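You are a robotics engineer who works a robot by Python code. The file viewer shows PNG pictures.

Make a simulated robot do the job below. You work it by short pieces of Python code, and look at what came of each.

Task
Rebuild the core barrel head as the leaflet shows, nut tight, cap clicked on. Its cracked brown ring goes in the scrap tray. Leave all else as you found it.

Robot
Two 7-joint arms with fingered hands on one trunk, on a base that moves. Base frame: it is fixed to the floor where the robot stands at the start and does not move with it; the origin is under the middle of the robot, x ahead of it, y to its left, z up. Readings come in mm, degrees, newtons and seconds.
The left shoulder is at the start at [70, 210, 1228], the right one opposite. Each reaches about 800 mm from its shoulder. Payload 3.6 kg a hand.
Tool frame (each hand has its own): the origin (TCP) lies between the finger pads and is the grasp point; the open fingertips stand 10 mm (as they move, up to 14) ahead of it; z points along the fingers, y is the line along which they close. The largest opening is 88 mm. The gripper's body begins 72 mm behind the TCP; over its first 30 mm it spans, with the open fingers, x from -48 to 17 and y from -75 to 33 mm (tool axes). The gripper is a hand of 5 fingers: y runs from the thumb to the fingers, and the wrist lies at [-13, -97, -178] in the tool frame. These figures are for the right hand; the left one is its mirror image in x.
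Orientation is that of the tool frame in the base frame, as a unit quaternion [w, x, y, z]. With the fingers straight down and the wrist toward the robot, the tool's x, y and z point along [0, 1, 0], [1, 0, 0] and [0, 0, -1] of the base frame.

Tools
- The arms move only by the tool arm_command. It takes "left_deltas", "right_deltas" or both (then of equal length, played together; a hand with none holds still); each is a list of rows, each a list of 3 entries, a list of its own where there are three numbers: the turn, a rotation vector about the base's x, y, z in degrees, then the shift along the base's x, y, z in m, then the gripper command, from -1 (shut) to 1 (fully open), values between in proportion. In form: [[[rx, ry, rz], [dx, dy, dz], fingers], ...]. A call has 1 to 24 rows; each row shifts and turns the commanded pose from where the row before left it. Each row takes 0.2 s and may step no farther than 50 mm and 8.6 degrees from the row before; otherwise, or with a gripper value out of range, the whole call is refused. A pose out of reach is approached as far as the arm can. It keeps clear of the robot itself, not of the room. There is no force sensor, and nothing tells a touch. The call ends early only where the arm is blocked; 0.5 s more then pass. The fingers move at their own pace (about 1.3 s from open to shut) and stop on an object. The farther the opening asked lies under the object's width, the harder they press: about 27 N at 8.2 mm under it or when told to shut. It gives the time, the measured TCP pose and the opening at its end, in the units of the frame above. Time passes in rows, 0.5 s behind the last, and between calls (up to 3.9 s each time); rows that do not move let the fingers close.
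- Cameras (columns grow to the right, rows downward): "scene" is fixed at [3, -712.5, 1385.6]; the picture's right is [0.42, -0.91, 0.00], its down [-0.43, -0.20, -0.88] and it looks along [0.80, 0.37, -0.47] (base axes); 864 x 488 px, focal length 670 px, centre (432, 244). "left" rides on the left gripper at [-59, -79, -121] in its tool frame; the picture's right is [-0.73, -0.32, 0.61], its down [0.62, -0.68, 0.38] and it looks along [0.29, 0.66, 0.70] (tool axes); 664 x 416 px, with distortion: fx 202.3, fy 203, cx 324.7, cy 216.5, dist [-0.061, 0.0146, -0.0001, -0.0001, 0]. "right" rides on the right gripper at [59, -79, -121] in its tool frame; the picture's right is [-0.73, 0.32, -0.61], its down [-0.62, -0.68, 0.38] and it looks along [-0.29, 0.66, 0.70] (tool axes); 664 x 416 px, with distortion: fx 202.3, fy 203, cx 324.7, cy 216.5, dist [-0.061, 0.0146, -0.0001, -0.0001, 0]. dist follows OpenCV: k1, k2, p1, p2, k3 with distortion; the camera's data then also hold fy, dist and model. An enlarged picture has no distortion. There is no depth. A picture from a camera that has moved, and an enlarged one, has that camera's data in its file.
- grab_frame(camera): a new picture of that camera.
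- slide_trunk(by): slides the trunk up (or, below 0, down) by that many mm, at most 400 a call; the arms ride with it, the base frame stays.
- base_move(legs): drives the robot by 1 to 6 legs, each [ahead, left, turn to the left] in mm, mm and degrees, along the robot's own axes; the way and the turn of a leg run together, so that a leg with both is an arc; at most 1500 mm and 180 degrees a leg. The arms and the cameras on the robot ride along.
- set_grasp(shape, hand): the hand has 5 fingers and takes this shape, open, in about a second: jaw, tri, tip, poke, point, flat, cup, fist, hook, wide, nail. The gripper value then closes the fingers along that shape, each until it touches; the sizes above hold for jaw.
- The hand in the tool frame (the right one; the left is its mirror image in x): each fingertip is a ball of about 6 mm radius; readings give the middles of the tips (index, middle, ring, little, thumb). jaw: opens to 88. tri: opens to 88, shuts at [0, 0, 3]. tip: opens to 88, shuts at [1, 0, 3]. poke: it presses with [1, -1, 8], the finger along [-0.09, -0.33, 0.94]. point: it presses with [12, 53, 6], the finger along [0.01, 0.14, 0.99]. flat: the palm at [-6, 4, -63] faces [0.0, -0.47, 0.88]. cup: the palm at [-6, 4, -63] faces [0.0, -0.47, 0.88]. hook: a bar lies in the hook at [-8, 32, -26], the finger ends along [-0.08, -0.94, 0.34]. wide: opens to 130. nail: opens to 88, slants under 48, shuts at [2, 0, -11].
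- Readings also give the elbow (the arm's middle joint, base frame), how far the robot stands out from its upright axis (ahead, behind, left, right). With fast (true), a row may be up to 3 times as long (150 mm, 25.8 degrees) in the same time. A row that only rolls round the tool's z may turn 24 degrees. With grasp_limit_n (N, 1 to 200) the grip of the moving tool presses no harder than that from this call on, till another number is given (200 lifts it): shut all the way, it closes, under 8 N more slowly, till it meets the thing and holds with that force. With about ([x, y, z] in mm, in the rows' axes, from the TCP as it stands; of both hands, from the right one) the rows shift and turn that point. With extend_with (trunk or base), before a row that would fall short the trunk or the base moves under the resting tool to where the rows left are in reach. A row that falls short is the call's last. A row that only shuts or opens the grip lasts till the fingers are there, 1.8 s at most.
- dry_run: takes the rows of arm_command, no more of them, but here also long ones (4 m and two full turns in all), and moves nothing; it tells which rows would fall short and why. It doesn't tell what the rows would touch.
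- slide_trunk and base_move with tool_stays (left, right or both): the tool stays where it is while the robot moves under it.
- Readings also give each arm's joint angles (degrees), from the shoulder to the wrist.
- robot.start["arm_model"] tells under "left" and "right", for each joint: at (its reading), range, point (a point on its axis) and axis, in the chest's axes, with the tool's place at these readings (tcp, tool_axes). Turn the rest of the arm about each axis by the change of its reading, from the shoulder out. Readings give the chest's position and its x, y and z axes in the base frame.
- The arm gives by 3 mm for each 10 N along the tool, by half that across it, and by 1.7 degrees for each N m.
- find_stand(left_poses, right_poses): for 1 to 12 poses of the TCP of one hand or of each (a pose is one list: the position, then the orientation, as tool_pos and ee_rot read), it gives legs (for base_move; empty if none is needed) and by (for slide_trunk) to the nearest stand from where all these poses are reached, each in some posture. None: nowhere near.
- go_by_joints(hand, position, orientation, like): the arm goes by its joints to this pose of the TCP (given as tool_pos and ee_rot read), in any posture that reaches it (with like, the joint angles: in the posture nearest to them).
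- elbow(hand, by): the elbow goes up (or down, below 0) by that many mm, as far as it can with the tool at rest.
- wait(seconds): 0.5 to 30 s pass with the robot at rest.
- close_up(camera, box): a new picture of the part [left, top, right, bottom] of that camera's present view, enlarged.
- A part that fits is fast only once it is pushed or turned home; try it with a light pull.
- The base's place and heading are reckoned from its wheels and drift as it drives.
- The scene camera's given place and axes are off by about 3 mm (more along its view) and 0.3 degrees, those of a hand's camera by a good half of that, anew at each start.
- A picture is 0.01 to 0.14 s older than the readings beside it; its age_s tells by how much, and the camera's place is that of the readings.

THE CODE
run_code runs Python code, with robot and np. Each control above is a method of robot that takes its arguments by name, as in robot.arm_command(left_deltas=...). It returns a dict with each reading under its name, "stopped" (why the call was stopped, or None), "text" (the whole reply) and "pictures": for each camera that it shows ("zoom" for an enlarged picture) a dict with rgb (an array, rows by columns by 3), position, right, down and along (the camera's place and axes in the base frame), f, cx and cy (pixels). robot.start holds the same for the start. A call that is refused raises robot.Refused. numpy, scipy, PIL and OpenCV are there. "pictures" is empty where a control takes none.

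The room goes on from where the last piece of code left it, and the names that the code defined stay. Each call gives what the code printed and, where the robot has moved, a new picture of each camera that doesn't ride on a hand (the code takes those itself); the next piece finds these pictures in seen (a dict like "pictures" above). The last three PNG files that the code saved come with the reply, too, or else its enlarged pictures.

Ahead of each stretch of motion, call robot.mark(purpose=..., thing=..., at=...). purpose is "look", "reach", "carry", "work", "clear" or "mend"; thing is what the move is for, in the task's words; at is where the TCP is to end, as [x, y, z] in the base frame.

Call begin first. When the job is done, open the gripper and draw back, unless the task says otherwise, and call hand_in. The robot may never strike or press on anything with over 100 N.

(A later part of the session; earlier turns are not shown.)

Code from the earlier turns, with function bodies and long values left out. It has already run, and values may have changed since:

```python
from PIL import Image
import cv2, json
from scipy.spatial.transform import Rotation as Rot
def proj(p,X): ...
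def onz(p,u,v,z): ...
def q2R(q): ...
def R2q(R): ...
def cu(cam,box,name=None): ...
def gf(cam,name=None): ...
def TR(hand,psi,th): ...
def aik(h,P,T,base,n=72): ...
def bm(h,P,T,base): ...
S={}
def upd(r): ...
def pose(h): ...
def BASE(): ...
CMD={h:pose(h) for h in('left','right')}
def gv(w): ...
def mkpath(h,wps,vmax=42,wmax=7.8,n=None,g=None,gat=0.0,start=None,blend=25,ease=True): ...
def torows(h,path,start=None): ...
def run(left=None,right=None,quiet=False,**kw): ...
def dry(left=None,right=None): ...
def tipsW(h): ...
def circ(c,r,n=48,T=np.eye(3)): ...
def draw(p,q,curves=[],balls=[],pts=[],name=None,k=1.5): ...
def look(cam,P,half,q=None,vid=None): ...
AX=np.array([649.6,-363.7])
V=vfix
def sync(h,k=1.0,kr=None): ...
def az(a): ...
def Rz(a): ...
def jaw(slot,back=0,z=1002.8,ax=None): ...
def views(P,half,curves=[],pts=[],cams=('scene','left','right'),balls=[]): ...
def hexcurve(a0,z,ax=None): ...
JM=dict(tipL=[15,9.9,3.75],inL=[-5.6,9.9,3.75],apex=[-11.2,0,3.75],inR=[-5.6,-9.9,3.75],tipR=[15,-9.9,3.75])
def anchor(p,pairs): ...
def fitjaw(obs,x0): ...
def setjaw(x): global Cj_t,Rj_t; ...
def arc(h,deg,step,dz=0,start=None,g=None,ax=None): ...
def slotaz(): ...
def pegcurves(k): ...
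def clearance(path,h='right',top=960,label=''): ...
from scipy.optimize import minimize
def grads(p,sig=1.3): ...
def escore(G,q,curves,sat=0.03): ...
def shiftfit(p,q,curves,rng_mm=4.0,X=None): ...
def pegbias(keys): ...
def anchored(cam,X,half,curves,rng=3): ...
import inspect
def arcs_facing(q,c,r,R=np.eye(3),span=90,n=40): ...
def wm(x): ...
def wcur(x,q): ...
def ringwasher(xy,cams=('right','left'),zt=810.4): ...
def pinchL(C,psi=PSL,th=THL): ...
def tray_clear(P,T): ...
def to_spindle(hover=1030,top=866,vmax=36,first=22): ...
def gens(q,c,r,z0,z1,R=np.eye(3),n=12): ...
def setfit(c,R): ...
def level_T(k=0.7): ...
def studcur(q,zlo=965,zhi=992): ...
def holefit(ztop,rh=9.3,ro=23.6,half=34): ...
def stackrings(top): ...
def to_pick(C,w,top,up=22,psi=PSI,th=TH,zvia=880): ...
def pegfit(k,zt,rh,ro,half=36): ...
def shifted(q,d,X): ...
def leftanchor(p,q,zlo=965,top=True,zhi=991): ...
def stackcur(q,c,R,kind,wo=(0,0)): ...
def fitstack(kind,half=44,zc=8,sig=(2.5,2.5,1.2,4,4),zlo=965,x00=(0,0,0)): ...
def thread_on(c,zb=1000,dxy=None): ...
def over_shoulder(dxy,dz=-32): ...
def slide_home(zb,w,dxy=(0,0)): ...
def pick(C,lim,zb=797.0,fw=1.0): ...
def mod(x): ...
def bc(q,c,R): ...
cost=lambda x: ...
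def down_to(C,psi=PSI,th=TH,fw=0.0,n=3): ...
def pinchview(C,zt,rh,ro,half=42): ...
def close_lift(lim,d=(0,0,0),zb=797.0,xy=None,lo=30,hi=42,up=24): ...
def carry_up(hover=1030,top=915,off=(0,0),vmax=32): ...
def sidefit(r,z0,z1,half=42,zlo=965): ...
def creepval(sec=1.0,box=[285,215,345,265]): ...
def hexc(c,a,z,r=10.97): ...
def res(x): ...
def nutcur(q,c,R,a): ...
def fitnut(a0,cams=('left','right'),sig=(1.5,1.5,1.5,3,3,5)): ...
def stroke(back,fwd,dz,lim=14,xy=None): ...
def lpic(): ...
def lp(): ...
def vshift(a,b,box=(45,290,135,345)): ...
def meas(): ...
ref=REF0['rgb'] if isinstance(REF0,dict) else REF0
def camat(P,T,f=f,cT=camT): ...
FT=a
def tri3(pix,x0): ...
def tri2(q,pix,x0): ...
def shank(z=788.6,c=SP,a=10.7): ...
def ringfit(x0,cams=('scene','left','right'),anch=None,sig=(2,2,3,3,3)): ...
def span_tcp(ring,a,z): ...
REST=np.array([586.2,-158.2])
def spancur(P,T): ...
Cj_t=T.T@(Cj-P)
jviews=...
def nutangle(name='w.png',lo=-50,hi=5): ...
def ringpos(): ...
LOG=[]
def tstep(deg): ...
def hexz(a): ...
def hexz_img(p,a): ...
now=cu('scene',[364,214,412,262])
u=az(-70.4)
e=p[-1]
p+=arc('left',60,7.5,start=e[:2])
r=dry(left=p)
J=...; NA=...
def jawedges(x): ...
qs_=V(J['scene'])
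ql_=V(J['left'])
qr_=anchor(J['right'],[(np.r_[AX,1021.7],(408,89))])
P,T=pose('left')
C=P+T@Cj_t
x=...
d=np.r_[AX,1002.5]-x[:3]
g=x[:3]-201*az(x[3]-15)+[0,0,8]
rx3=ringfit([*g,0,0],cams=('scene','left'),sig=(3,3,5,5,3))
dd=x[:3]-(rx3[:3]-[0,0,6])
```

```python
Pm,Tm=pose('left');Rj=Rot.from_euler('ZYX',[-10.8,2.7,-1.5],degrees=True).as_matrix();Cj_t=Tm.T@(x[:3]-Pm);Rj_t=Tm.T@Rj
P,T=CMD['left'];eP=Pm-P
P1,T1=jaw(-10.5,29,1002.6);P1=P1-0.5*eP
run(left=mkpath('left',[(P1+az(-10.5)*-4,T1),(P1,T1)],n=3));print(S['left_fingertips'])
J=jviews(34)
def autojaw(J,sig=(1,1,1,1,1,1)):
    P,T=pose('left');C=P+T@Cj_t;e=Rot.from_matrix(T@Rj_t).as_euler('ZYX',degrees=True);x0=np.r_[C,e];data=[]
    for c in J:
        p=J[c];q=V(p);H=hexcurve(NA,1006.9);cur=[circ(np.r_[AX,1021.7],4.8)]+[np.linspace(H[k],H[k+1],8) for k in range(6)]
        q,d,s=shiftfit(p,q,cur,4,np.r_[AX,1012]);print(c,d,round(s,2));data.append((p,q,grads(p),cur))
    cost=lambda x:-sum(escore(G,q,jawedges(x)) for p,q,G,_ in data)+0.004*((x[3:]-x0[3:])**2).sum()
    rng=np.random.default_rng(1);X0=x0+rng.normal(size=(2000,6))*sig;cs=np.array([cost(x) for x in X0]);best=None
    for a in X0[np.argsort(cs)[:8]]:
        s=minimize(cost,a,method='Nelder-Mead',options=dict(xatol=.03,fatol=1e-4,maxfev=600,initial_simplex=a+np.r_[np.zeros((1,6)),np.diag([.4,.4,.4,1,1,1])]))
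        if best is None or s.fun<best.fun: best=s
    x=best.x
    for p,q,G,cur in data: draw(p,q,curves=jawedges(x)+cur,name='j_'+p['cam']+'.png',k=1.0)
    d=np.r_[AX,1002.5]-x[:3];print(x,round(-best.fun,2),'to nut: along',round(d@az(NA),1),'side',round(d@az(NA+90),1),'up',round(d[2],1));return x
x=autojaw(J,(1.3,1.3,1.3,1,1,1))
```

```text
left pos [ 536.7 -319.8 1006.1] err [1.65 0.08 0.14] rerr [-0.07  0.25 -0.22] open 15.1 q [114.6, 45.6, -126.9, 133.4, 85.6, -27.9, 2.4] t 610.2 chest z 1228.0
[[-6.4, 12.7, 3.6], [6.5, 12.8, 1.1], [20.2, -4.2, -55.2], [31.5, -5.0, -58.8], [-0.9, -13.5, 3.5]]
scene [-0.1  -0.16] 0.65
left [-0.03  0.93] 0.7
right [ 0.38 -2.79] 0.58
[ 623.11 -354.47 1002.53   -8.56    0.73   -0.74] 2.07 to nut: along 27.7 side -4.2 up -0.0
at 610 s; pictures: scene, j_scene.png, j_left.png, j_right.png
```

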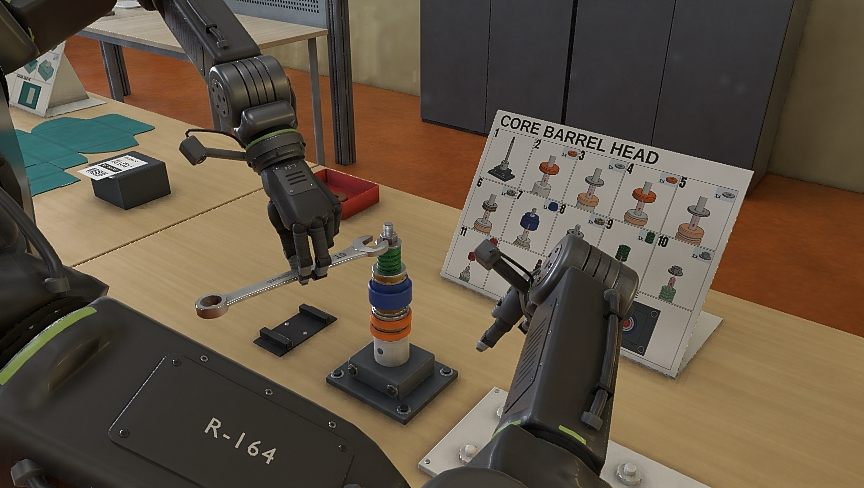

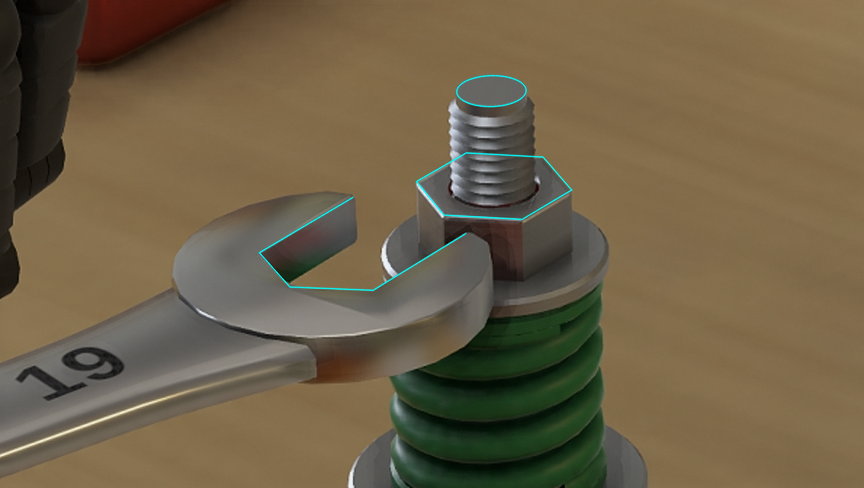

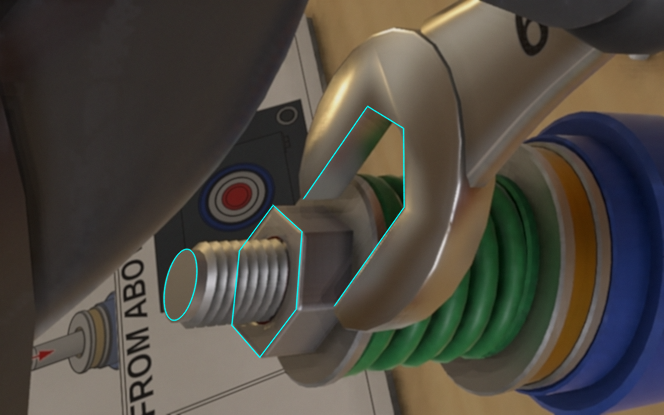

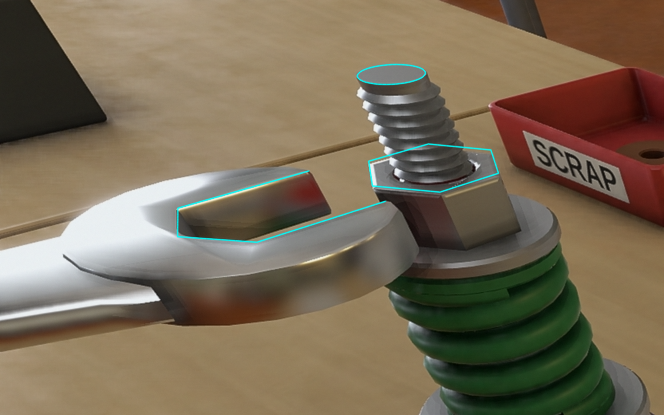

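```python
setjaw(x);P,T=CMD['left'];Cc=P+T@Cj_t
T1=Rz(NA-x[3])@T;dC=np.r_[AX,1002.5]-x[:3];u=az(NA);end=Cc+dC-1.0*u
run(left=mkpath('left',[(end-25.5*u-T1@Cj_t,T1)],n=2));print(S['left_fingertips'])
J=jviews(32);x=autojaw(J,(1.3,1.3,1.3,1,1,1))
```

```text
left pos [ 536.9 -321.  1006.2] err [0.2  0.37 0.27] rerr [ 0.09  0.21 -0.06] open 15.1 q [114.3, 45.4, -126.5, 132.2, 89.7, -28.1, -3.1] t 611.0 chest z 1228.0
[[-6.4, 12.7, 3.6], [6.5, 12.8, 1.1], [20.2, -4.2, -55.2], [31.5, -5.0, -58.8], [-0.9, -13.5, 3.5]]
scene [-0.05 -0.17] 0.64
left [1.35 0.16] 0.68
right [ 0.28 -2.76] 0.58
[ 624.36 -358.72 1002.39   -9.97    0.6    -0.46] 2.08 to nut: along 25.7 side -0.3 up 0.1
at 611 s; pictures: scene, j_scene.png, j_left.png, j_right.png
```

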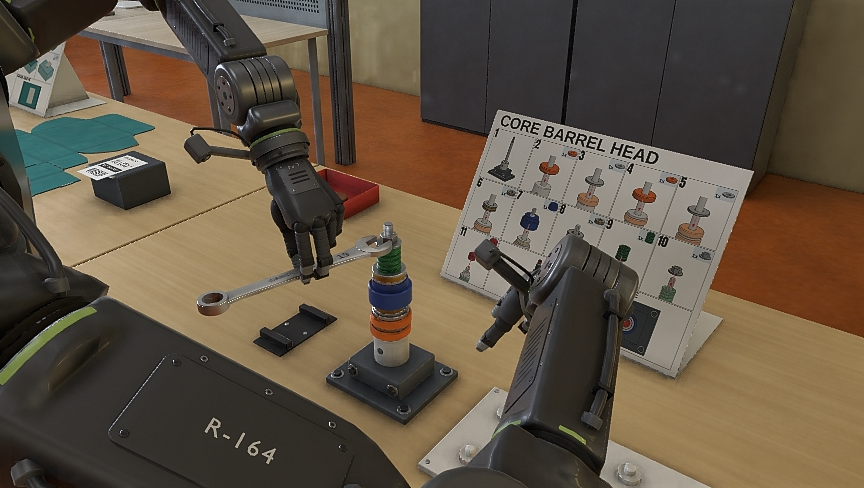

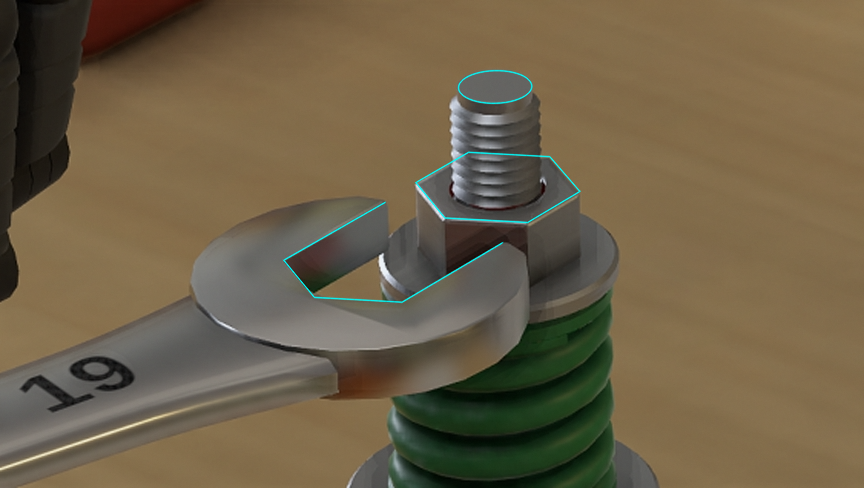

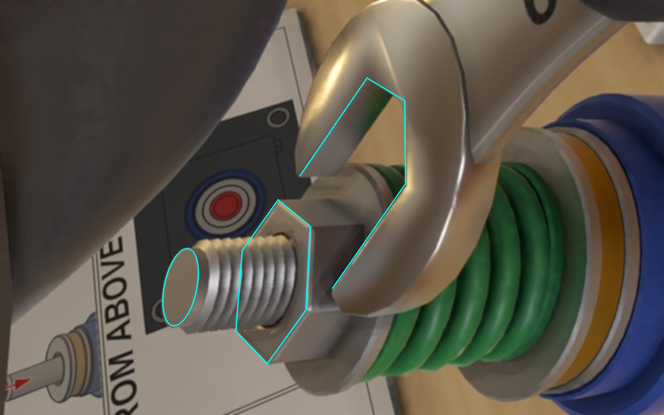

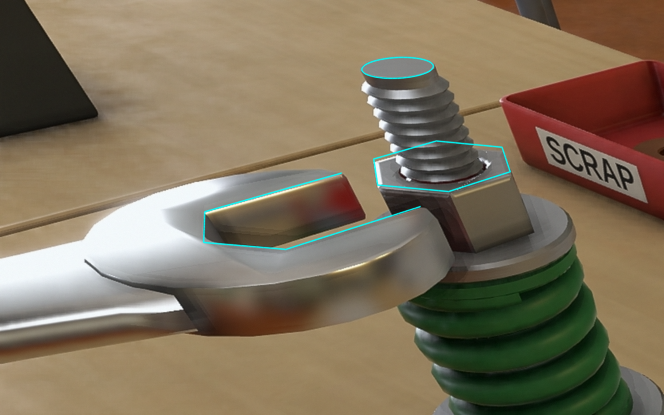

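```python
setjaw(x);P,T=CMD['left'];u=az(NA);P1=P+np.r_[AX,1002.5]-x[:3]-1.0*u
run(left=[(P1-u*b,T,-1) for b in(21,16,11,6,2,0)]);print(S['left_fingertips'])
J=jviews(30);xx=autojaw(J,(0.8,0.8,0.8,1,1,1));print(ringpos(),slotaz())
if np.linalg.norm(xx[:2]-AX)<3:
    n0=NA;lag,n1=tstep(-9);n0=n1
    for i in range(3):
        if lag>2.5: break
        lag,n1=tstep(-7)
        if n0-n1<3.5: break
        n0=n1
J=jviews(30,('left','right'))
```

```text
left pos [ 561.1 -326.4 1004.6] err [ 0.15 -0.23 -1.45] rerr [0.08 0.21 0.05] open 15.5 q [112.5, 46.7, -124.8, 127.7, 97.3, -29.8, -12.9] t 612.5 chest z 1228.0
[[-6.4, 12.7, 3.6], [6.5, 12.8, 1.1], [20.2, -4.2, -55.2], [31.5, -5.0, -58.8], [-0.8, -13.8, 2.3]]
scene [-0.13 -0.2 ] 0.63
left [-0.55  1.05] 0.62
right [ 0.42 -2.67] 0.56
[ 649.34 -363.77 1002.31   -8.91    1.99    0.19] 2.06 to nut: along 0.2 side 0.1 up 0.2
(np.float64(-10.742388943948875), np.float64(0.77)) -9.863092298800519
cmd slot -18.9 hand -18.6 spanner -17.4 0.77 nut -14.4 0.67 tips [[-6.4, 14.6, 3.1], [6.9, 14.3, 2.1], [-0.8, -12.7, 1.8]] err [-1.1 -2.2  0.1]
cmd slot -25.9 hand -25.9 spanner -23.6 0.76 nut -22.4 0.66 tips [[-6.4, 14.6, 3.1], [6.9, 14.3, 2.1], [-0.8, -12.7, 1.8]] err [-1.6 -0.6  1.9]
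cmd slot -32.9 hand -32.8 spanner -25.6 0.57 nut -22.9 0.67 tips [[-7.5, 19.4, 4.1], [9.4, 16.8, 4.5], [-0.4, -7.4, 1.0]] err [-2.9 -3.6  2. ]
at 616 s; pictures: scene, w.png, j_left.png, j_right.png
```

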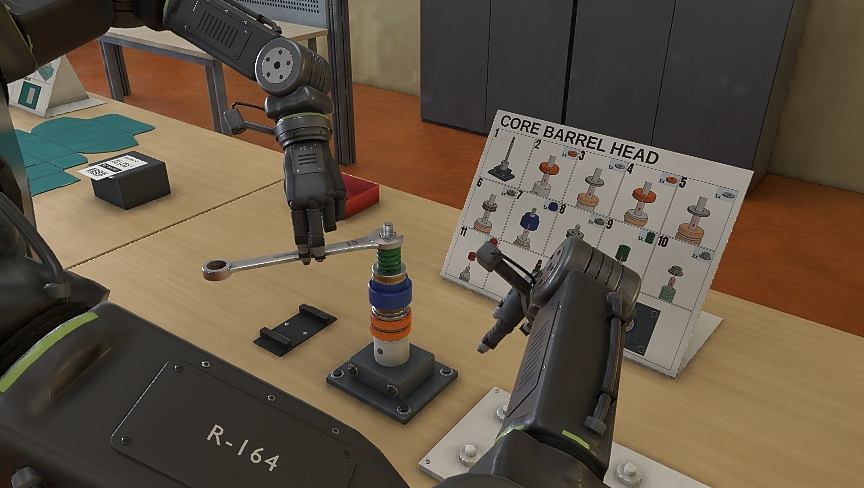

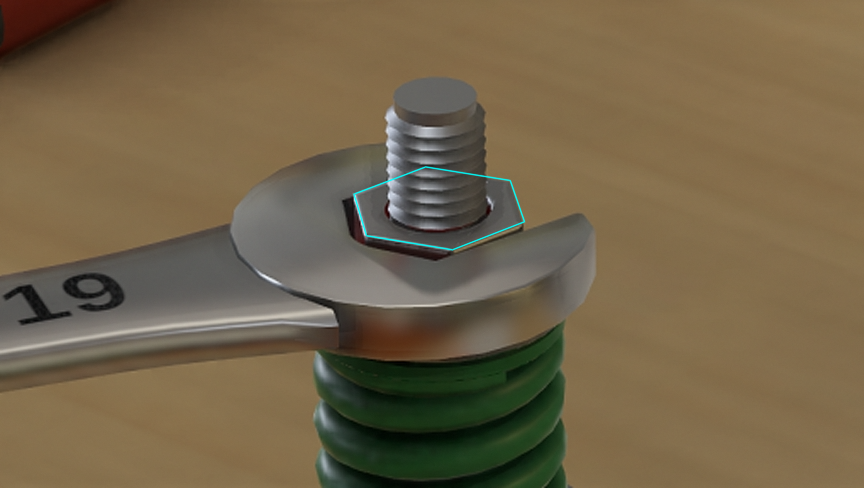

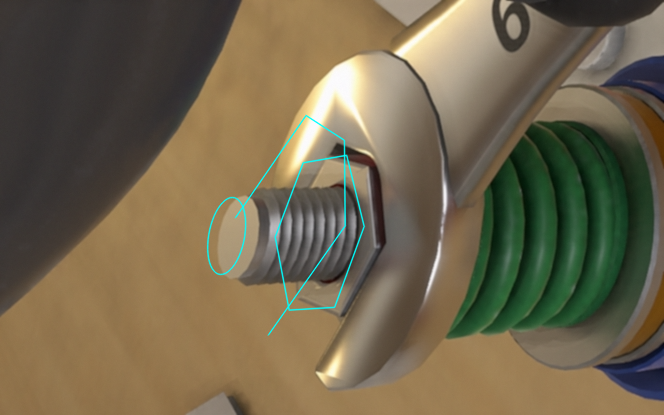

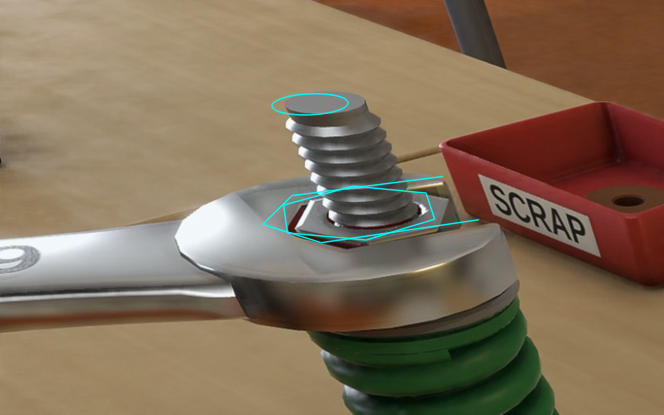

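```python
robot.mark(purpose='work',thing='nut',at=list(jaw(-23.5)[0]))
run(left=arc('left',9,3));print(S['left_fingertips'])
NA,s_,pp=nutangle(lo=-45,hi=0);print('nut',NA,s_,'spanner',ringpos(),slotaz())
J=jviews(30);xx=autojaw(J,(1.2,1.2,1.2,1.5,1.5,1.5))
a=cu('left',[280,190,380,270],'l.png')
```

```text
left pos [ 573.5 -303.7 1006. ] err [ 0.83  2.14 -0.05] rerr [-0.1   0.07 -0.39] open 2.6 q [106.5, 51.8, -118.0, 123.6, 113.8, -40.3, -43.7] t 617.1 chest z 1229.0
[[-7.6, 6.9, 2.6], [7.2, 6.4, 3.1], [21.3, -5.6, -48.0], [30.2, -7.4, -52.7], [0.1, -4.5, 3.0]]
nut -23.0 0.67 spanner (np.float64(-21.527200170987477), np.float64(0.04)) -24.306981303220315
scene [-0.05 -0.17] 0.64
left [1.5  0.46] 0.58
right [0.25 0.23] 0.63
[ 650.16 -364.04 1002.35  -23.68    1.67   -0.2 ] 1.5 to nut: along -0.7 side 0.1 up 0.1
at 617 s; pictures: scene, j_left.png, j_right.png, l.png
```

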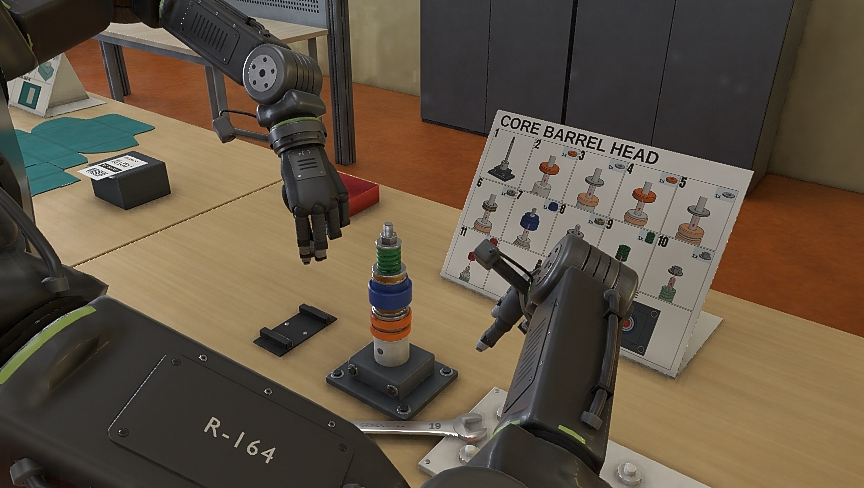

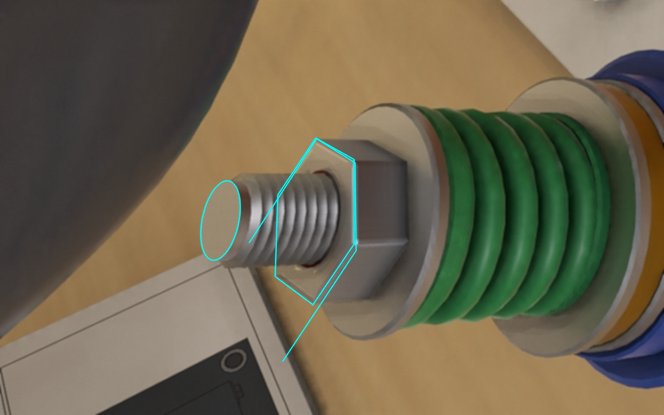

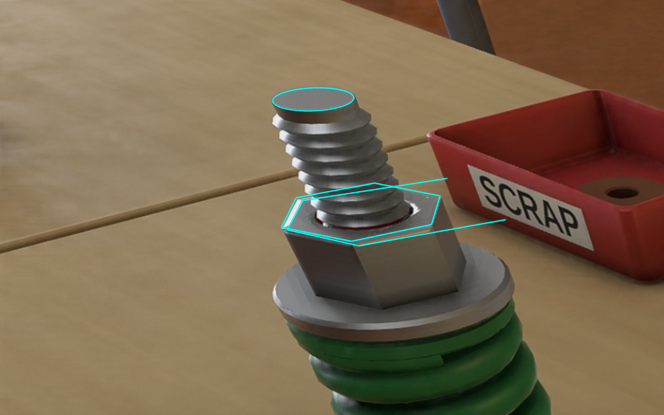

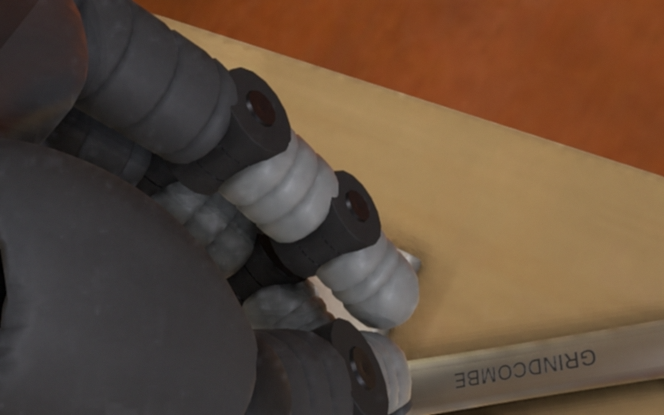

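```python
a=gf('left','l.png');b_=gf('right','r.png');c_=cu('scene',[300,370,520,488],'s.png')
```

```text
at 617 s; pictures: l.png, r.png, s.png
```

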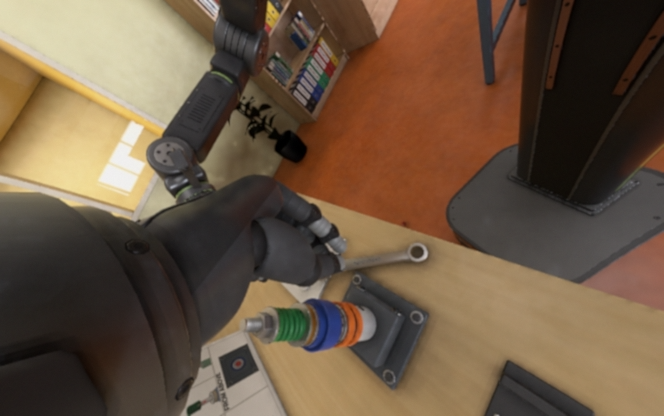

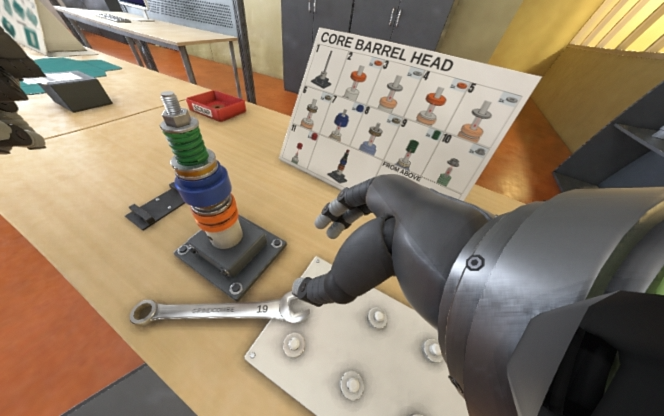

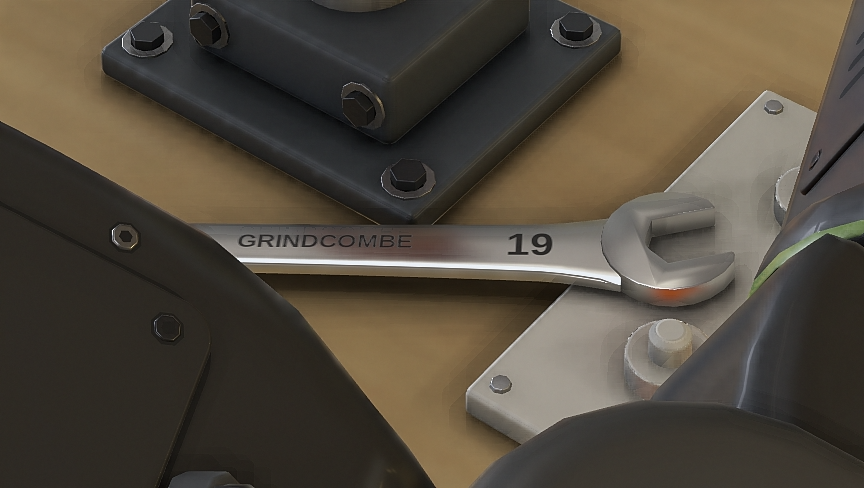

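```python
fr=V(gf('right'));fl=V(gf('left'))
g=onz(fr,144,312,792);print(g,onz(fl,418,252,792))
rx=ringfit([*g,0,0],cams=('left','right'),sig=(2.5,2.5,2,3,3))
X0=np.array([555,-400,793.]);ps={c:look(c,X0,48) for c in('scene','right','left')}
for c in ps: Image.fromarray(ps[c]['rgb']).save('s_'+c+'.png')
```

```text
[ 519.85 -320.49  792.  ] [ 520.81 -316.51  792.  ]
ring [ 520.62 -317.97  791.91   -1.87   -1.64] 1.22
at 617 s; pictures: s_scene.png, s_right.png, s_left.png
```

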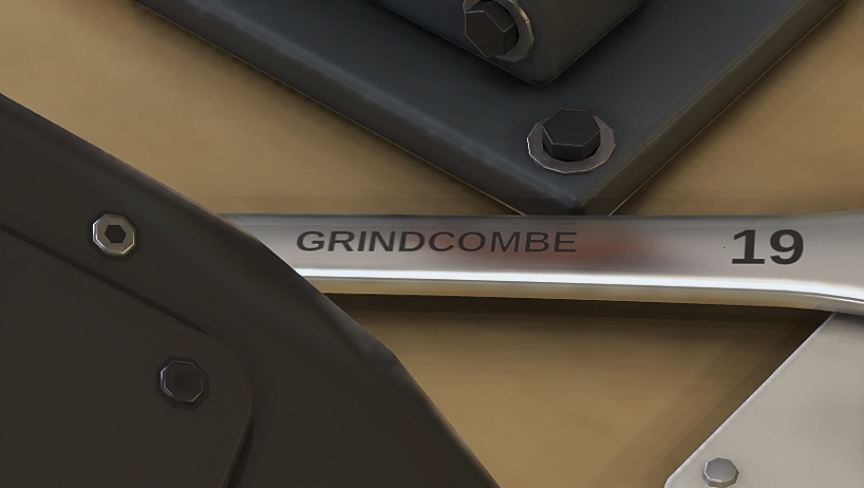

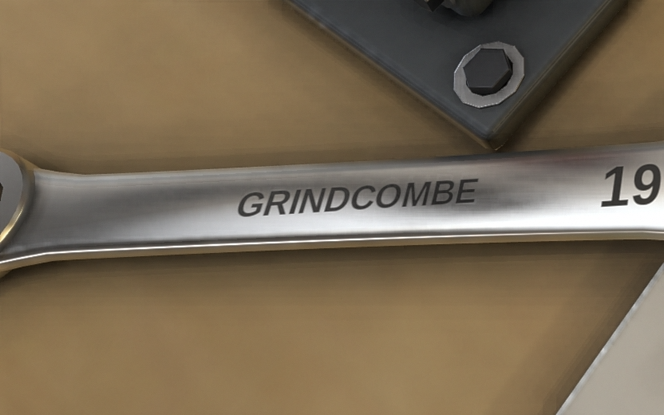

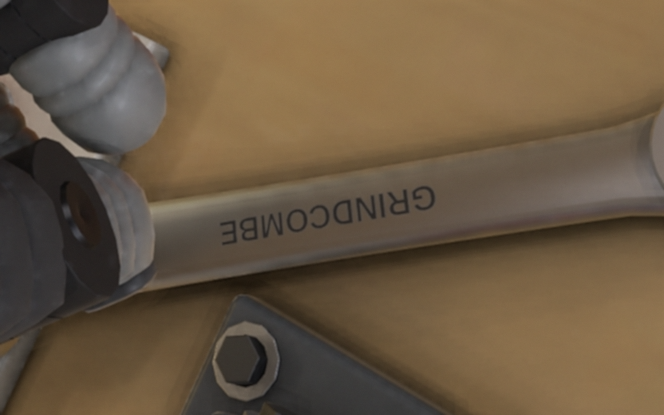

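```python
qq={c:V(ps[c]) for c in ps};Lt=[]
for n,a,b_,c_ in [('G',(314,241),(251,202),(424,197)),('O',(474,242),(393,196),(296,223)),('E',(566,242),(467,191),(229,232))]:
    x,f_=tri2(qq,{'scene':a,'right':b_,'left':c_},np.array([555,-400,793.]));print(n,x,f_,np.hypot(*(x[:2]-rx[:2])).round(1));Lt.append(x)
print('corner',tri2(qq,{'scene':(573,207),'right':(492,140),'left':(240,299)},np.array([582,-409,790.])),'bolt top',tri2(qq,{'scene':(570,127),'right':(487,66),'left':(236,360)},np.array([595,-400,798.])))
d=Lt[-1]-rx[:3];a2=np.degrees(np.arctan2(d[1],d[0]));print(a2,np.degrees(np.arctan2(*(Lt[2]-Lt[0])[[1,0]])))
S2=np.r_[rx[:2]+107*az(a2)[:2],793];print(S2)
b=BASE();RP=np.r_[REST+107*az(-11.2)[:2],801.3]
for dz in(0,-100,-200):
    bb=(b[0],b[1],b[2],b[3]+dz)
    print(dz,'right pick',bm('right',S2,TR('right',180+a2,90),bb),'rest',bm('right',RP,TR('right',168.8,90),bb),'| left pick',bm('left',S2,TR('left',a2,90),bb),'rest',bm('left',RP,TR('left',-11.2,90),bb),'| right flipped',bm('right',S2,TR('right',a2,90),bb),bm('right',RP,TR('right',-11.2,90),bb))
```

```text
G [ 545.9 -378.9  792.1] [-0.19  0.61 -0.15 -0.5  -0.37 -0.09] 66.0
O [ 558.6 -408.3  792.5] [ 0.56  1.07 -0.59 -1.14 -0.18 -0.51] 98.0
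E [ 565.3 -424.7  793.8] [ 0.23  0.9  -0.46 -0.85 -0.34 -0.28] 115.7
corner (array([ 579.2, -420. ,  788.6]), array([ 1.24,  1.46, -1.2 , -1.57, -0.17, -0.57])) bolt top (array([ 592.8, -411.7,  796.1]), array([ 0.59,  0.66, -0.58, -0.68, -0.06, -0.18]))
-67.28352478194296 -67.04341767548839
[ 561.94 -416.67  793.  ]
0 right pick 44 rest -1 | left pick 4 rest 4 | right flipped -1 -1
-100 right pick 31 rest 3 | left pick 6 rest -1 | right flipped -1 -1
-200 right pick 24 rest 6 | left pick 7 rest -1 | right flipped -1 -1
at 617 s; pictures: none, as the robot has not moved
```

```python
b=BASE();SG2=np.r_[rx[:2]+91*az(a2)[:2],792];RP=np.r_[REST+91*az(-11.2)[:2],801.3]
def TT(h,psi,pit,rol): return TR(h,psi,90)@Rot.from_euler('yx',[pit,rol],degrees=True).as_matrix()
for dz in(100,0,-100,-200):
    bb=(b[0],b[1],b[2],b[3]+dz)
    print(dz,[((pit,rol),bm('left',SG2,TT('left',a2,pit,rol),bb),bm('left',RP,TT('left',-11.2,pit,rol),bb)) for pit in(-15,0,15) for rol in(-8,0,8)])
for P,psi in((SG2,a2),(RP,-11.2)):
    Q,m,e=aik('left',P,TR('left',psi,90),b,72);k=np.argsort(-m)[:3];print(Q[k].round(),m[k].round(),e[k].round())
```

```text
100 [((-15, -8), 6, 0), ((-15, 0), 7, 4), ((-15, 8), 10, 7), ((0, -8), 0, 2), ((0, 0), 4, 7), ((0, 8), 9, 11), ((15, -8), -1, 0), ((15, 0), 1, 5), ((15, 8), 6, 10)]
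0 [((-15, -8), 0, -1), ((-15, 0), 5, 0), ((-15, 8), 9, 4), ((0, -8), 0, -1), ((0, 0), 4, 3), ((0, 8), 7, 7), ((15, -8), -1, -1), ((15, 0), 2, 2), ((15, 8), 5, 5)]
-100 [((-15, -8), 1, -1), ((-15, 0), 8, -1), ((-15, 8), 11, 1), ((0, -8), 1, -1), ((0, 0), 6, 0), ((0, 8), 10, 1), ((15, -8), -1, -1), ((15, 0), 3, 0), ((15, 8), 6, 3)]
-200 [((-15, -8), 4, -1), ((-15, 0), 12, -1), ((-15, 8), 14, -1), ((0, -8), 3, -1), ((0, 0), 7, -1), ((0, 8), 13, 1), ((15, -8), -1, -1), ((15, 0), 3, -1), ((15, 8), 7, -1)]
[[  88.  -16. -142.   84. -101.   73.  -16.]
 [  88.  -16. -142.   84.   79.  -73.  164.]
 [  86.  -13. -139.   84.   76.  -77.  163.]] [5. 5. 4.] [[ 563. -273. 1197.]
 [ 563. -273. 1197.]
 [ 571. -265. 1187.]]
[[  90.   26. -141.   98.  -94.   76.    6.]
 [  92.   23. -146.   98.  -91.   72.    6.]
 [  87.   29. -137.   98.  -97.   80.    6.]] [5. 1. 1.] [[ 680.  -88. 1207.]
 [ 678. -102. 1217.]
 [ 682.  -74. 1195.]]
at 617 s; pictures: none, as the robot has not moved
```

```python
def segdist(A,B,n=14):
    X=A+np.linspace(0,1,n)[:,None]*(B-A);d=np.hypot(*(X[:,:2]-AX).T)
    return min(np.min(np.hypot(np.maximum(d-r,0),np.maximum(X[:,2]-zt,0))) for r,zt in((7,1022),(16,1007),(28,948)))
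def best_right(P,T,bb,n=36):
    Q,m,e=aik('right',P,T,bb,n)
    if not len(m): return []
    W=P+T@np.array([-13,-97,-178.]);return [(int(m[i]),int(segdist(W,e[i])-48),e[i].round(),Q[i].round()) for i in range(len(m)) if m[i]>8]
S3=np.r_[rx[:2]+95*az(a2)[:2],792];RP=np.r_[REST+95*az(-11.2)[:2],801.3];res=[]
for by in(-100,-30,40,110,180):
  for hd in(-34,-20,-5,10):
    for cz in(1226,1326,1126):
        bx=555+0.2*by-322;bb=(bx,by,hd,cz)
        A=best_right(S3,TR('right',180+a2,90),bb);B=best_right(RP,TR('right',168.8,90),bb)
        if A and B:
            sa=max(a[0] for a in A);good=[x for x in B if x[1]>=22];
            if good: res.append((min(sa,max(x[0] for x in good)),by,hd,cz,sa,max(x[0] for x in good),max(x[1] for x in B),min(x[1] for x in B),len(good),len(B)))
res.sort(reverse=True);print(*res[:22],sep='\n')
b=BASE();print('leaning',[(th,max([(min(x[0],x[1]),x[0],x[1]) for x in best_right(RP,TR('right',168.8,th),b)] or [0]),max([(x[0]) for x in best_right(S3,TR('right',180+a2,th),b)] or [0])) for th in(100,110,120,130)])
```

```text
(37, 180, 10, 1326, 37, 41, 23, 23, 17, 17)
(36, 180, -5, 1326, 43, 36, 23, 23, 16, 16)
(34, 180, 10, 1126, 34, 37, 23, 20, 7, 17)
(32, 110, -20, 1326, 55, 32, 23, 23, 20, 20)
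(28, 180, -20, 1226, 46, 28, 23, 23, 13, 13)
(27, 180, -20, 1126, 40, 27, 22, 20, 4, 10)
(26, 110, -34, 1226, 46, 26, 23, 23, 13, 13)
(25, 180, 10, 1226, 36, 25, 23, 21, 6, 12)
(25, 180, -5, 1226, 50, 25, 23, 21, 6, 12)
(25, 180, -20, 1326, 33, 25, 23, 23, 16, 16)
(22, 180, -34, 1126, 35, 22, 23, 23, 9, 9)
(21, 110, 10, 1326, 48, 21, 23, 16, 6, 18)
(21, 110, -5, 1326, 60, 21, 23, 18, 7, 18)
(20, 180, -34, 1226, 39, 20, 23, 23, 11, 11)
(19, 40, -20, 1326, 60, 19, 23, 18, 6, 20)
(17, 110, 10, 1126, 30, 17, 23, 7, 5, 19)
(13, -30, -20, 1326, 60, 13, 23, 13, 4, 23)
(12, 110, -34, 1126, 42, 12, 22, 19, 1, 11)
(10, 40, -5, 1326, 61, 10, 22, 10, 2, 19)
(8, 40, 10, 1326, 57, 8, 22, 6, 2, 20)
(8, -30, 10, 1326, 49, 8, 23, -3, 2, 24)
(8, -100, -20, 1326, 54, 8, 23, 10, 2, 25)
leaning [(100, 0, 36), (110, (11, 11, 33), 27), (120, (15, 15, 49), 23), (130, (17, 17, 68), 27)]
at 617 s; pictures: none, as the robot has not moved
```

```python
fl=gf('left');ql=V(fl)
for z in(80,150): print(z,[onz(ql,*uv,z)[:2].round() for uv in[(447,212),(455,197),(458,234),(575,279),(515,146),(663,222)]])
fs=gf('scene');qs_=V(fs)
print('table edge',[onz(qs_,*uv,781)[:2].round() for uv in[(52,276),(120,345),(200,400)]],'leg top',onz(qs_,75,322,735).round(),onz(qs_,108,345,735).round())
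cu('scene',[0,250,260,488],'s.png');Image.fromarray(fl['rgb']).save('l.png');print(S['stands out'])
```

```text
80 [array([ 177., -463.]), array([  95., -439.]), array([ 282., -400.]), array([389., -39.]), array([-164., -229.]), array([170., 110.])]
150 [array([ 204., -446.]), array([ 128., -423.]), array([ 302., -387.]), array([402., -50.]), array([-115., -227.]), array([198.,  89.])]
table edge [array([635., 297.]), array([544.,  35.]), array([ 503., -155.])] leg top [597. 211. 735.] [576. 110. 735.]
[594.0, 267.0, 507.0, 471.0]
at 617 s; pictures: s.png, l.png
```

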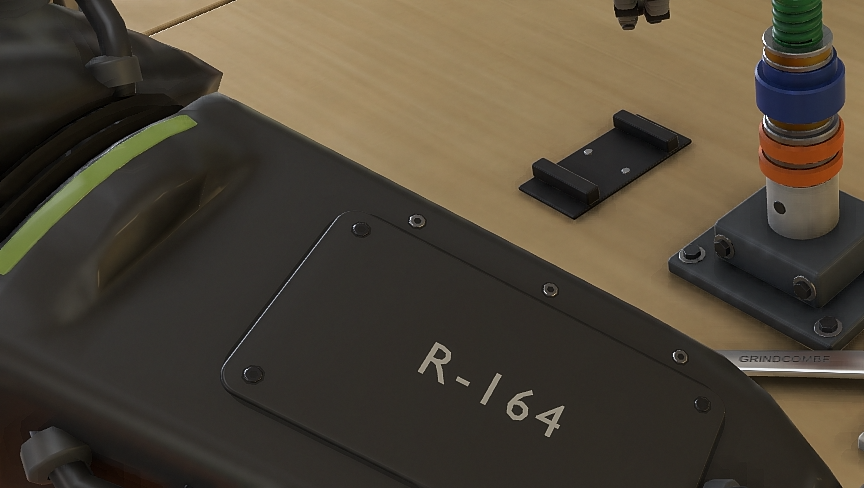

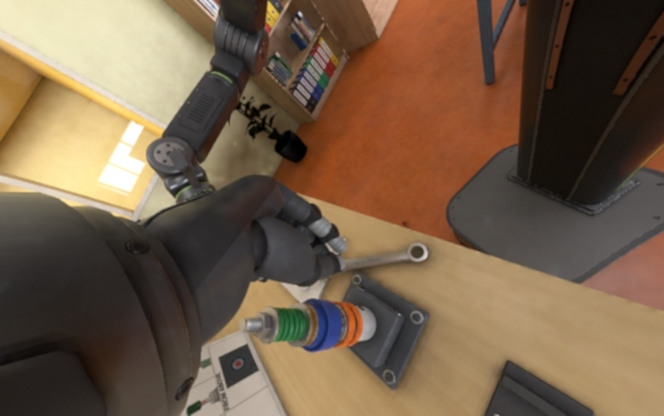

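```python
for bx,by in((225,100),(225,130),(240,110)):
    bb=(bx,by,-34,1226);A=best_right(S3,TR('right',180+a2,90),bb);B=best_right(RP,TR('right',168.8,90),bb)
    print(bx,by,max(a[0] for a in A),[(x[0],x[1],x[2].tolist()) for x in sorted(B,key=lambda x:-x[0])[:2]])
TH2=TR('right',180+a2,90);PH=np.r_[S3[:2]-8*az(22.7)[:2],845.]
robot.mark(purpose='mend',thing='spanner',at=list(S3))
upd(robot.set_grasp(shape='tri',hand='right'));sync('right',0.5,0.5)
p=mkpath('right',[(np.array([555,-450,890.]),TR('right',108,80)),(PH,TH2)],vmax=28,g=gv(32));clearance(p,top=1007);run(right=p)
print(S['right_elbow'])
```

```text
225 100 46 [(22, 23, [419.0, -249.0, 1123.0]), (20, 23, [414.0, -251.0, 1114.0])]
225 130 43 [(15, 23, [422.0, -206.0, 1113.0]), (14, 23, [419.0, -207.0, 1109.0])]
240 110 45 [(24, 23, [420.0, -265.0, 1126.0]), (21, 23, [413.0, -266.0, 1113.0])]
clear  {'cam': 144, 'brk': 148, 'wrist': 130, 'base': 108, 'body': 76, 'palm': 41, 'thenar': 106, 'thumb': 67, 'index': 27}
right pos [ 550.3 -409.6  846.9] err [ 0.38 -0.91  1.9 ] rerr [ 0.16  0.03 -0.03] open 32.1 q [43.8, 34.9, -74.6, 110.7, 40.9, -54.6, 17.0] t 620.8 chest z 1229.0
[215.1, -612.1, 1041.1]
at 621 s; pictures: scene
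```

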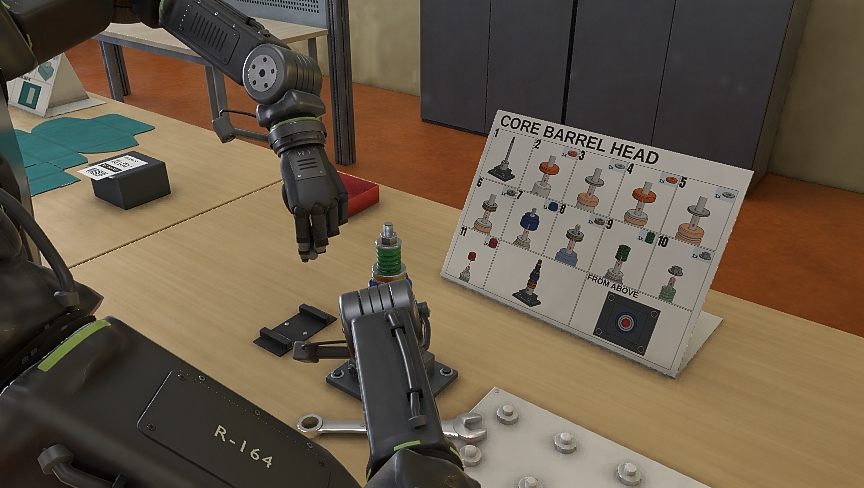

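```python
pre=gf('right');PRE=(V(pre),pose('right'))
robot.mark(purpose='mend',thing='spanner',at=list(S3))
r=upd(robot.base_move(legs=[[-124,243,0]],tool_stays='right'))
print([l for l in r['text'].split('\n') if not l.startswith(('left_f','right_f','arm_model'))][:30])
sync('left',1.0);sync('right',1.0);print(BASE(),pose('right')[0],pose('left')[0])
post=gf('right');Image.fromarray(np.hstack([pre['rgb'],post['rgb']])).save('w.png')
```

```text
['time_s: 628.2', 'left_tool_pos: [606.3, -29.3, 1006.3]', 'left_ee_rot: [0.007, 0.933, -0.36, 0.022]', 'left_opening: 0.0', 'left_shape: tri', 'left_joint angles: [106.5, 51.8, -118.0, 123.6, 113.8, -40.3, -43.7]', 'left_elbow: [708.0, 319.4, 1276.1]', 'right_tool_pos: [553.2, -405.2, 846.3]', 'right_ee_rot: [-0.001, 0.553, 0.833, 0.001]', 'right_opening: 32.1', 'right_shape: tri', 'right_joint angles: [51.0, 52.1, -68.3, 79.7, 94.4, -46.1, -43.9]', 'right_elbow: [191.0, -385.2, 1101.8]', 'trunk travel left (down, up): [-764.0, 176.0]', 'robot x, y, heading: [233.2, 114.2, -34.0]', 'stands out: [604.0, 267.0, 507.0, 507.0]', 'chest position: [238.8, 106.9, 1227.9]', 'chest axes: [[0.8306, -0.5569, -0.0027], [0.5569, 0.8306, 0.0003], [0.0021, -0.0018, 1.0]]']
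(238.8, 106.9, np.float64(-33.841029542239106), 1227.9) [ 553.2 -405.2  846.3] [ 606.3  -29.3 1006.3]
at 629 s; pictures: scene, w.png
```

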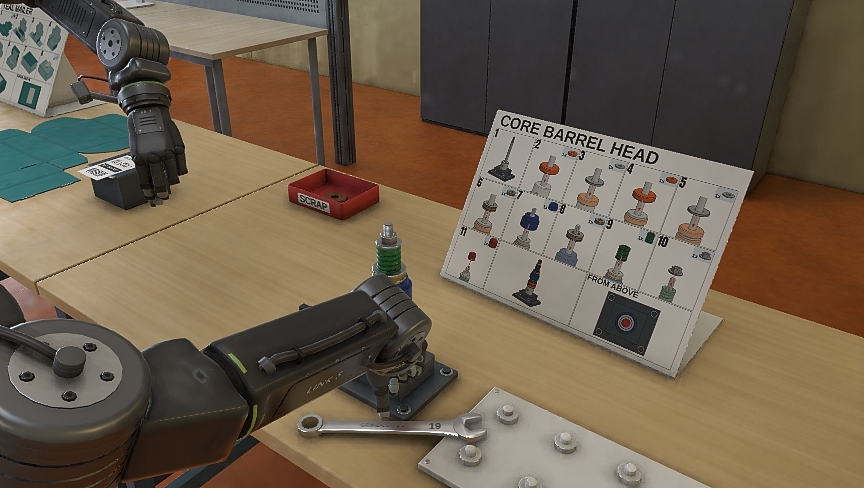

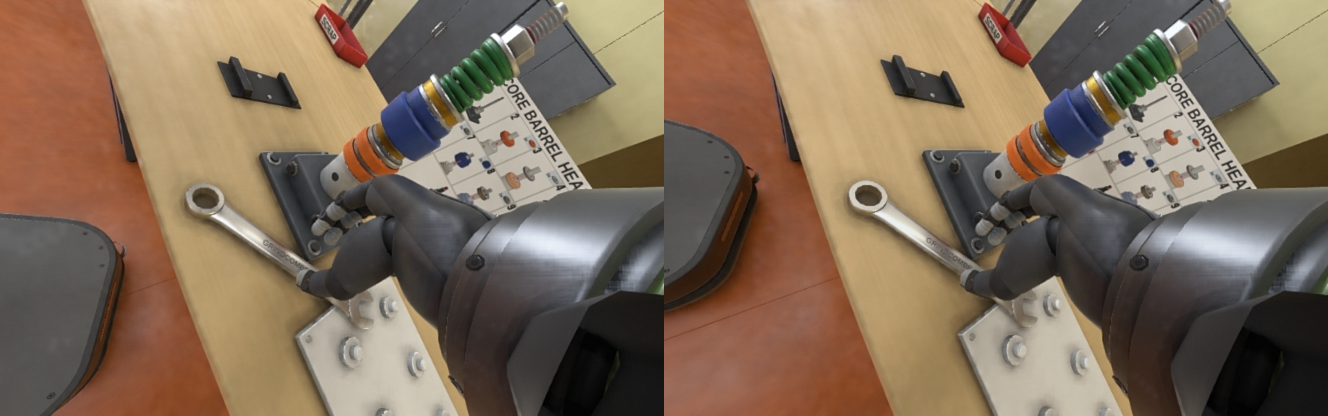

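```python
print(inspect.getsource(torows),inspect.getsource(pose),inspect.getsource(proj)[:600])
def plane_rigid(qa,qb,z,maskfn,name='w.png',box=(480,-620,780,-100),res=0.8):
    xs=np.arange(box[0],box[2],res);ys=np.arange(box[1],box[3],res);Xg,Yg=np.meshgrid(xs,ys);Pts=np.c_[Xg.ravel(),Yg.ravel(),np.full(Xg.size,z)];I=[]
    for q in(qa,qb):
        uv=proj(q,Pts).astype(np.float32);g=cv2.cvtColor(np.ascontiguousarray(q['rgb']),cv2.COLOR_RGB2GRAY).astype(np.float32)
        I.append(cv2.remap(g,uv[:,0].reshape(Xg.shape),uv[:,1].reshape(Xg.shape),cv2.INTER_CUBIC))
    M=maskfn(Xg,Yg).astype(np.uint8);W=np.eye(2,3,dtype=np.float32)
    for k in(9,3):
        cc,W=cv2.findTransformECC(cv2.GaussianBlur(I[0],(0,0),k/3),cv2.GaussianBlur(I[1],(0,0),k/3),W,cv2.MOTION_EUCLIDEAN,(3,200,1e-7),M,1)
    Image.fromarray(np.clip(np.hstack([I[0]*(0.5+0.5*M),cv2.warpAffine(I[1],W,Xg.shape[::-1],flags=cv2.WARP_INVERSE_MAP|cv2.INTER_LINEAR)]),0,255).astype(np.uint8)).save(name)
    R=W[:,:2].astype(float);o=np.array(box[:2],float);t=o+res*W[:,2]-R@o   # X_b = R X_a + t
    return R,t,cc
qa=PRE[0];qb=V(post)
def mk(X,Y): return ((X>500)&(X<560)&(Y>-385)&(Y<-290))|((X>505)&(X<545)&(Y>-600)&(Y<-470))|((X>600)&(X<770)&(Y>-230)&(Y<-125))
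R_,t_,cc=plane_rigid(qa,qb,788,mk);print('yaw',np.degrees(np.arctan2(R_[1,0],R_[0,0])),'shift at spindle',R_@AX+t_-AX,'at rest',R_@RP[:2]+t_-RP[:2],'at spanner',R_@S3[:2]+t_-S3[:2],cc)
```

```text
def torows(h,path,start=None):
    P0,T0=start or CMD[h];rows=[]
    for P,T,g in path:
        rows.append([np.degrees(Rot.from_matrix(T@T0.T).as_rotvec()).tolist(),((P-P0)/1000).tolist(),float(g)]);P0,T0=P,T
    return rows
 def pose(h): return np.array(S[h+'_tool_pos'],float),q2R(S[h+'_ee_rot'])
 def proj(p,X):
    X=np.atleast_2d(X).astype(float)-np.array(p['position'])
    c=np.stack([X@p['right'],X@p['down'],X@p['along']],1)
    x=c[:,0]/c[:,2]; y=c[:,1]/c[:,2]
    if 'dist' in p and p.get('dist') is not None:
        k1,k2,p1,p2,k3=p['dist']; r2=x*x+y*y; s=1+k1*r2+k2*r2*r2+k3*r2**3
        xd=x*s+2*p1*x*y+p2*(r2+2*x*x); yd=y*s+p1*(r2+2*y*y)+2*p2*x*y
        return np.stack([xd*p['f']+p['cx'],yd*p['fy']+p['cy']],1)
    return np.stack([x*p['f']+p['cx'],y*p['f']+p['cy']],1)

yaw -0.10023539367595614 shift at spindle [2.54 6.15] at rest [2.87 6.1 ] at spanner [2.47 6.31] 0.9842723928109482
at 629 s; pictures: w.png
```

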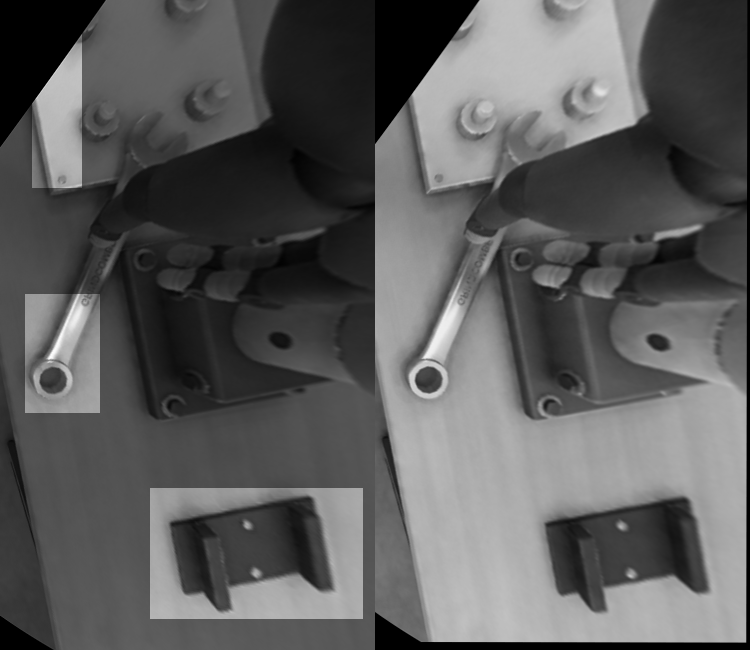

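```python
DRF={'R':np.eye(3),'t':np.zeros(3)}   # world = R*odometry + t
RAW={}
def _fixS():
    R,t=DRF['R'],DRF['t']
    for k,v in RAW.items():
        if k.endswith('_tool_pos') or k.endswith('_elbow') or k=='chest position': S[k]=(R@np.array(v,float)+t).tolist()
        elif k.endswith('_ee_rot'): S[k]=list(R2q(R@q2R(v)))
        elif k=='chest axes': S[k]=[(R@np.array(a)).tolist() for a in v]
        else: S[k]=v
def upd(r):
    for k,v in r.items():
        if k not in('pictures','text'): RAW[k]=v
    _fixS()
    if r.get('stopped'): print('STOPPED',r['stopped'])
    return r
def _fixp(p):
    if p['cam']!='scene':
        p['position']=DRF['R']@np.array(p['position'],float)+DRF['t']
        for k in('right','down','along'): p[k]=DRF['R']@np.array(p[k],float)
    return p
_cu0,_gf0=cu,gf
def cu(cam,box,name=None): return _fixp(_cu0(cam,box,name))
def gf(cam,name=None): return _fixp(_gf0(cam,name))
def torows(h,path,start=None):
    P0,T0=start or CMD[h];rows=[];Ri=DRF['R'].T
    for P,T,g in path:
        rows.append([(Ri@np.degrees(Rot.from_matrix(T@T0.T).as_rotvec())).tolist(),(Ri@(P-P0)/1000).tolist(),float(g)]);P0,T0=P,T
    return rows
def add_drift(R,t):
    """world_new = R*world_old + t"""
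    DRF['t']=R@DRF['t']+t;DRF['R']=R@DRF['R'];_fixS()
    for h in CMD: CMD[h]=(R@CMD[h][0]+t,R@CMD[h][1])
RAW.update({k:v for k,v in S.items()})
print(R2q(q2R(S['right_ee_rot'])),S['right_ee_rot'])
add_drift(np.eye(3),np.array([-2.5,-6.2,0]));print(pose('right')[0],CMD['right'][0])
def shank2(ring,a,zs): return [np.array([np.r_[ring[:2],z]+s*az(a)+sg*9.3*az(a+90) for s,z in zip((30,150),zs)]) for sg in(1,-1)]
plate=[np.array([np.array([579.2,-420,788.6])+60*az(79),[579.2,-420,788.6],np.array([579.2,-420,788.6])+40*az(-11)])]
views(np.r_[S3[:2],812],52,curves=shank2(rx,a2,(787,791))+plate,balls=tipsW('right')[[0,1,4]],pts=[np.array(x) for x in Lt],cams=('scene','right'));
```

```text
[-0.0010001500337584396, 0.5530829686684172, 0.8331249781207801, 0.0010001500337584396] [-0.001, 0.553, 0.833, 0.001]
[ 550.7 -411.4  846.3] [ 550.7 -411.4  846.3]
at 633 s; pictures: v_scene.png, v_right.png
```

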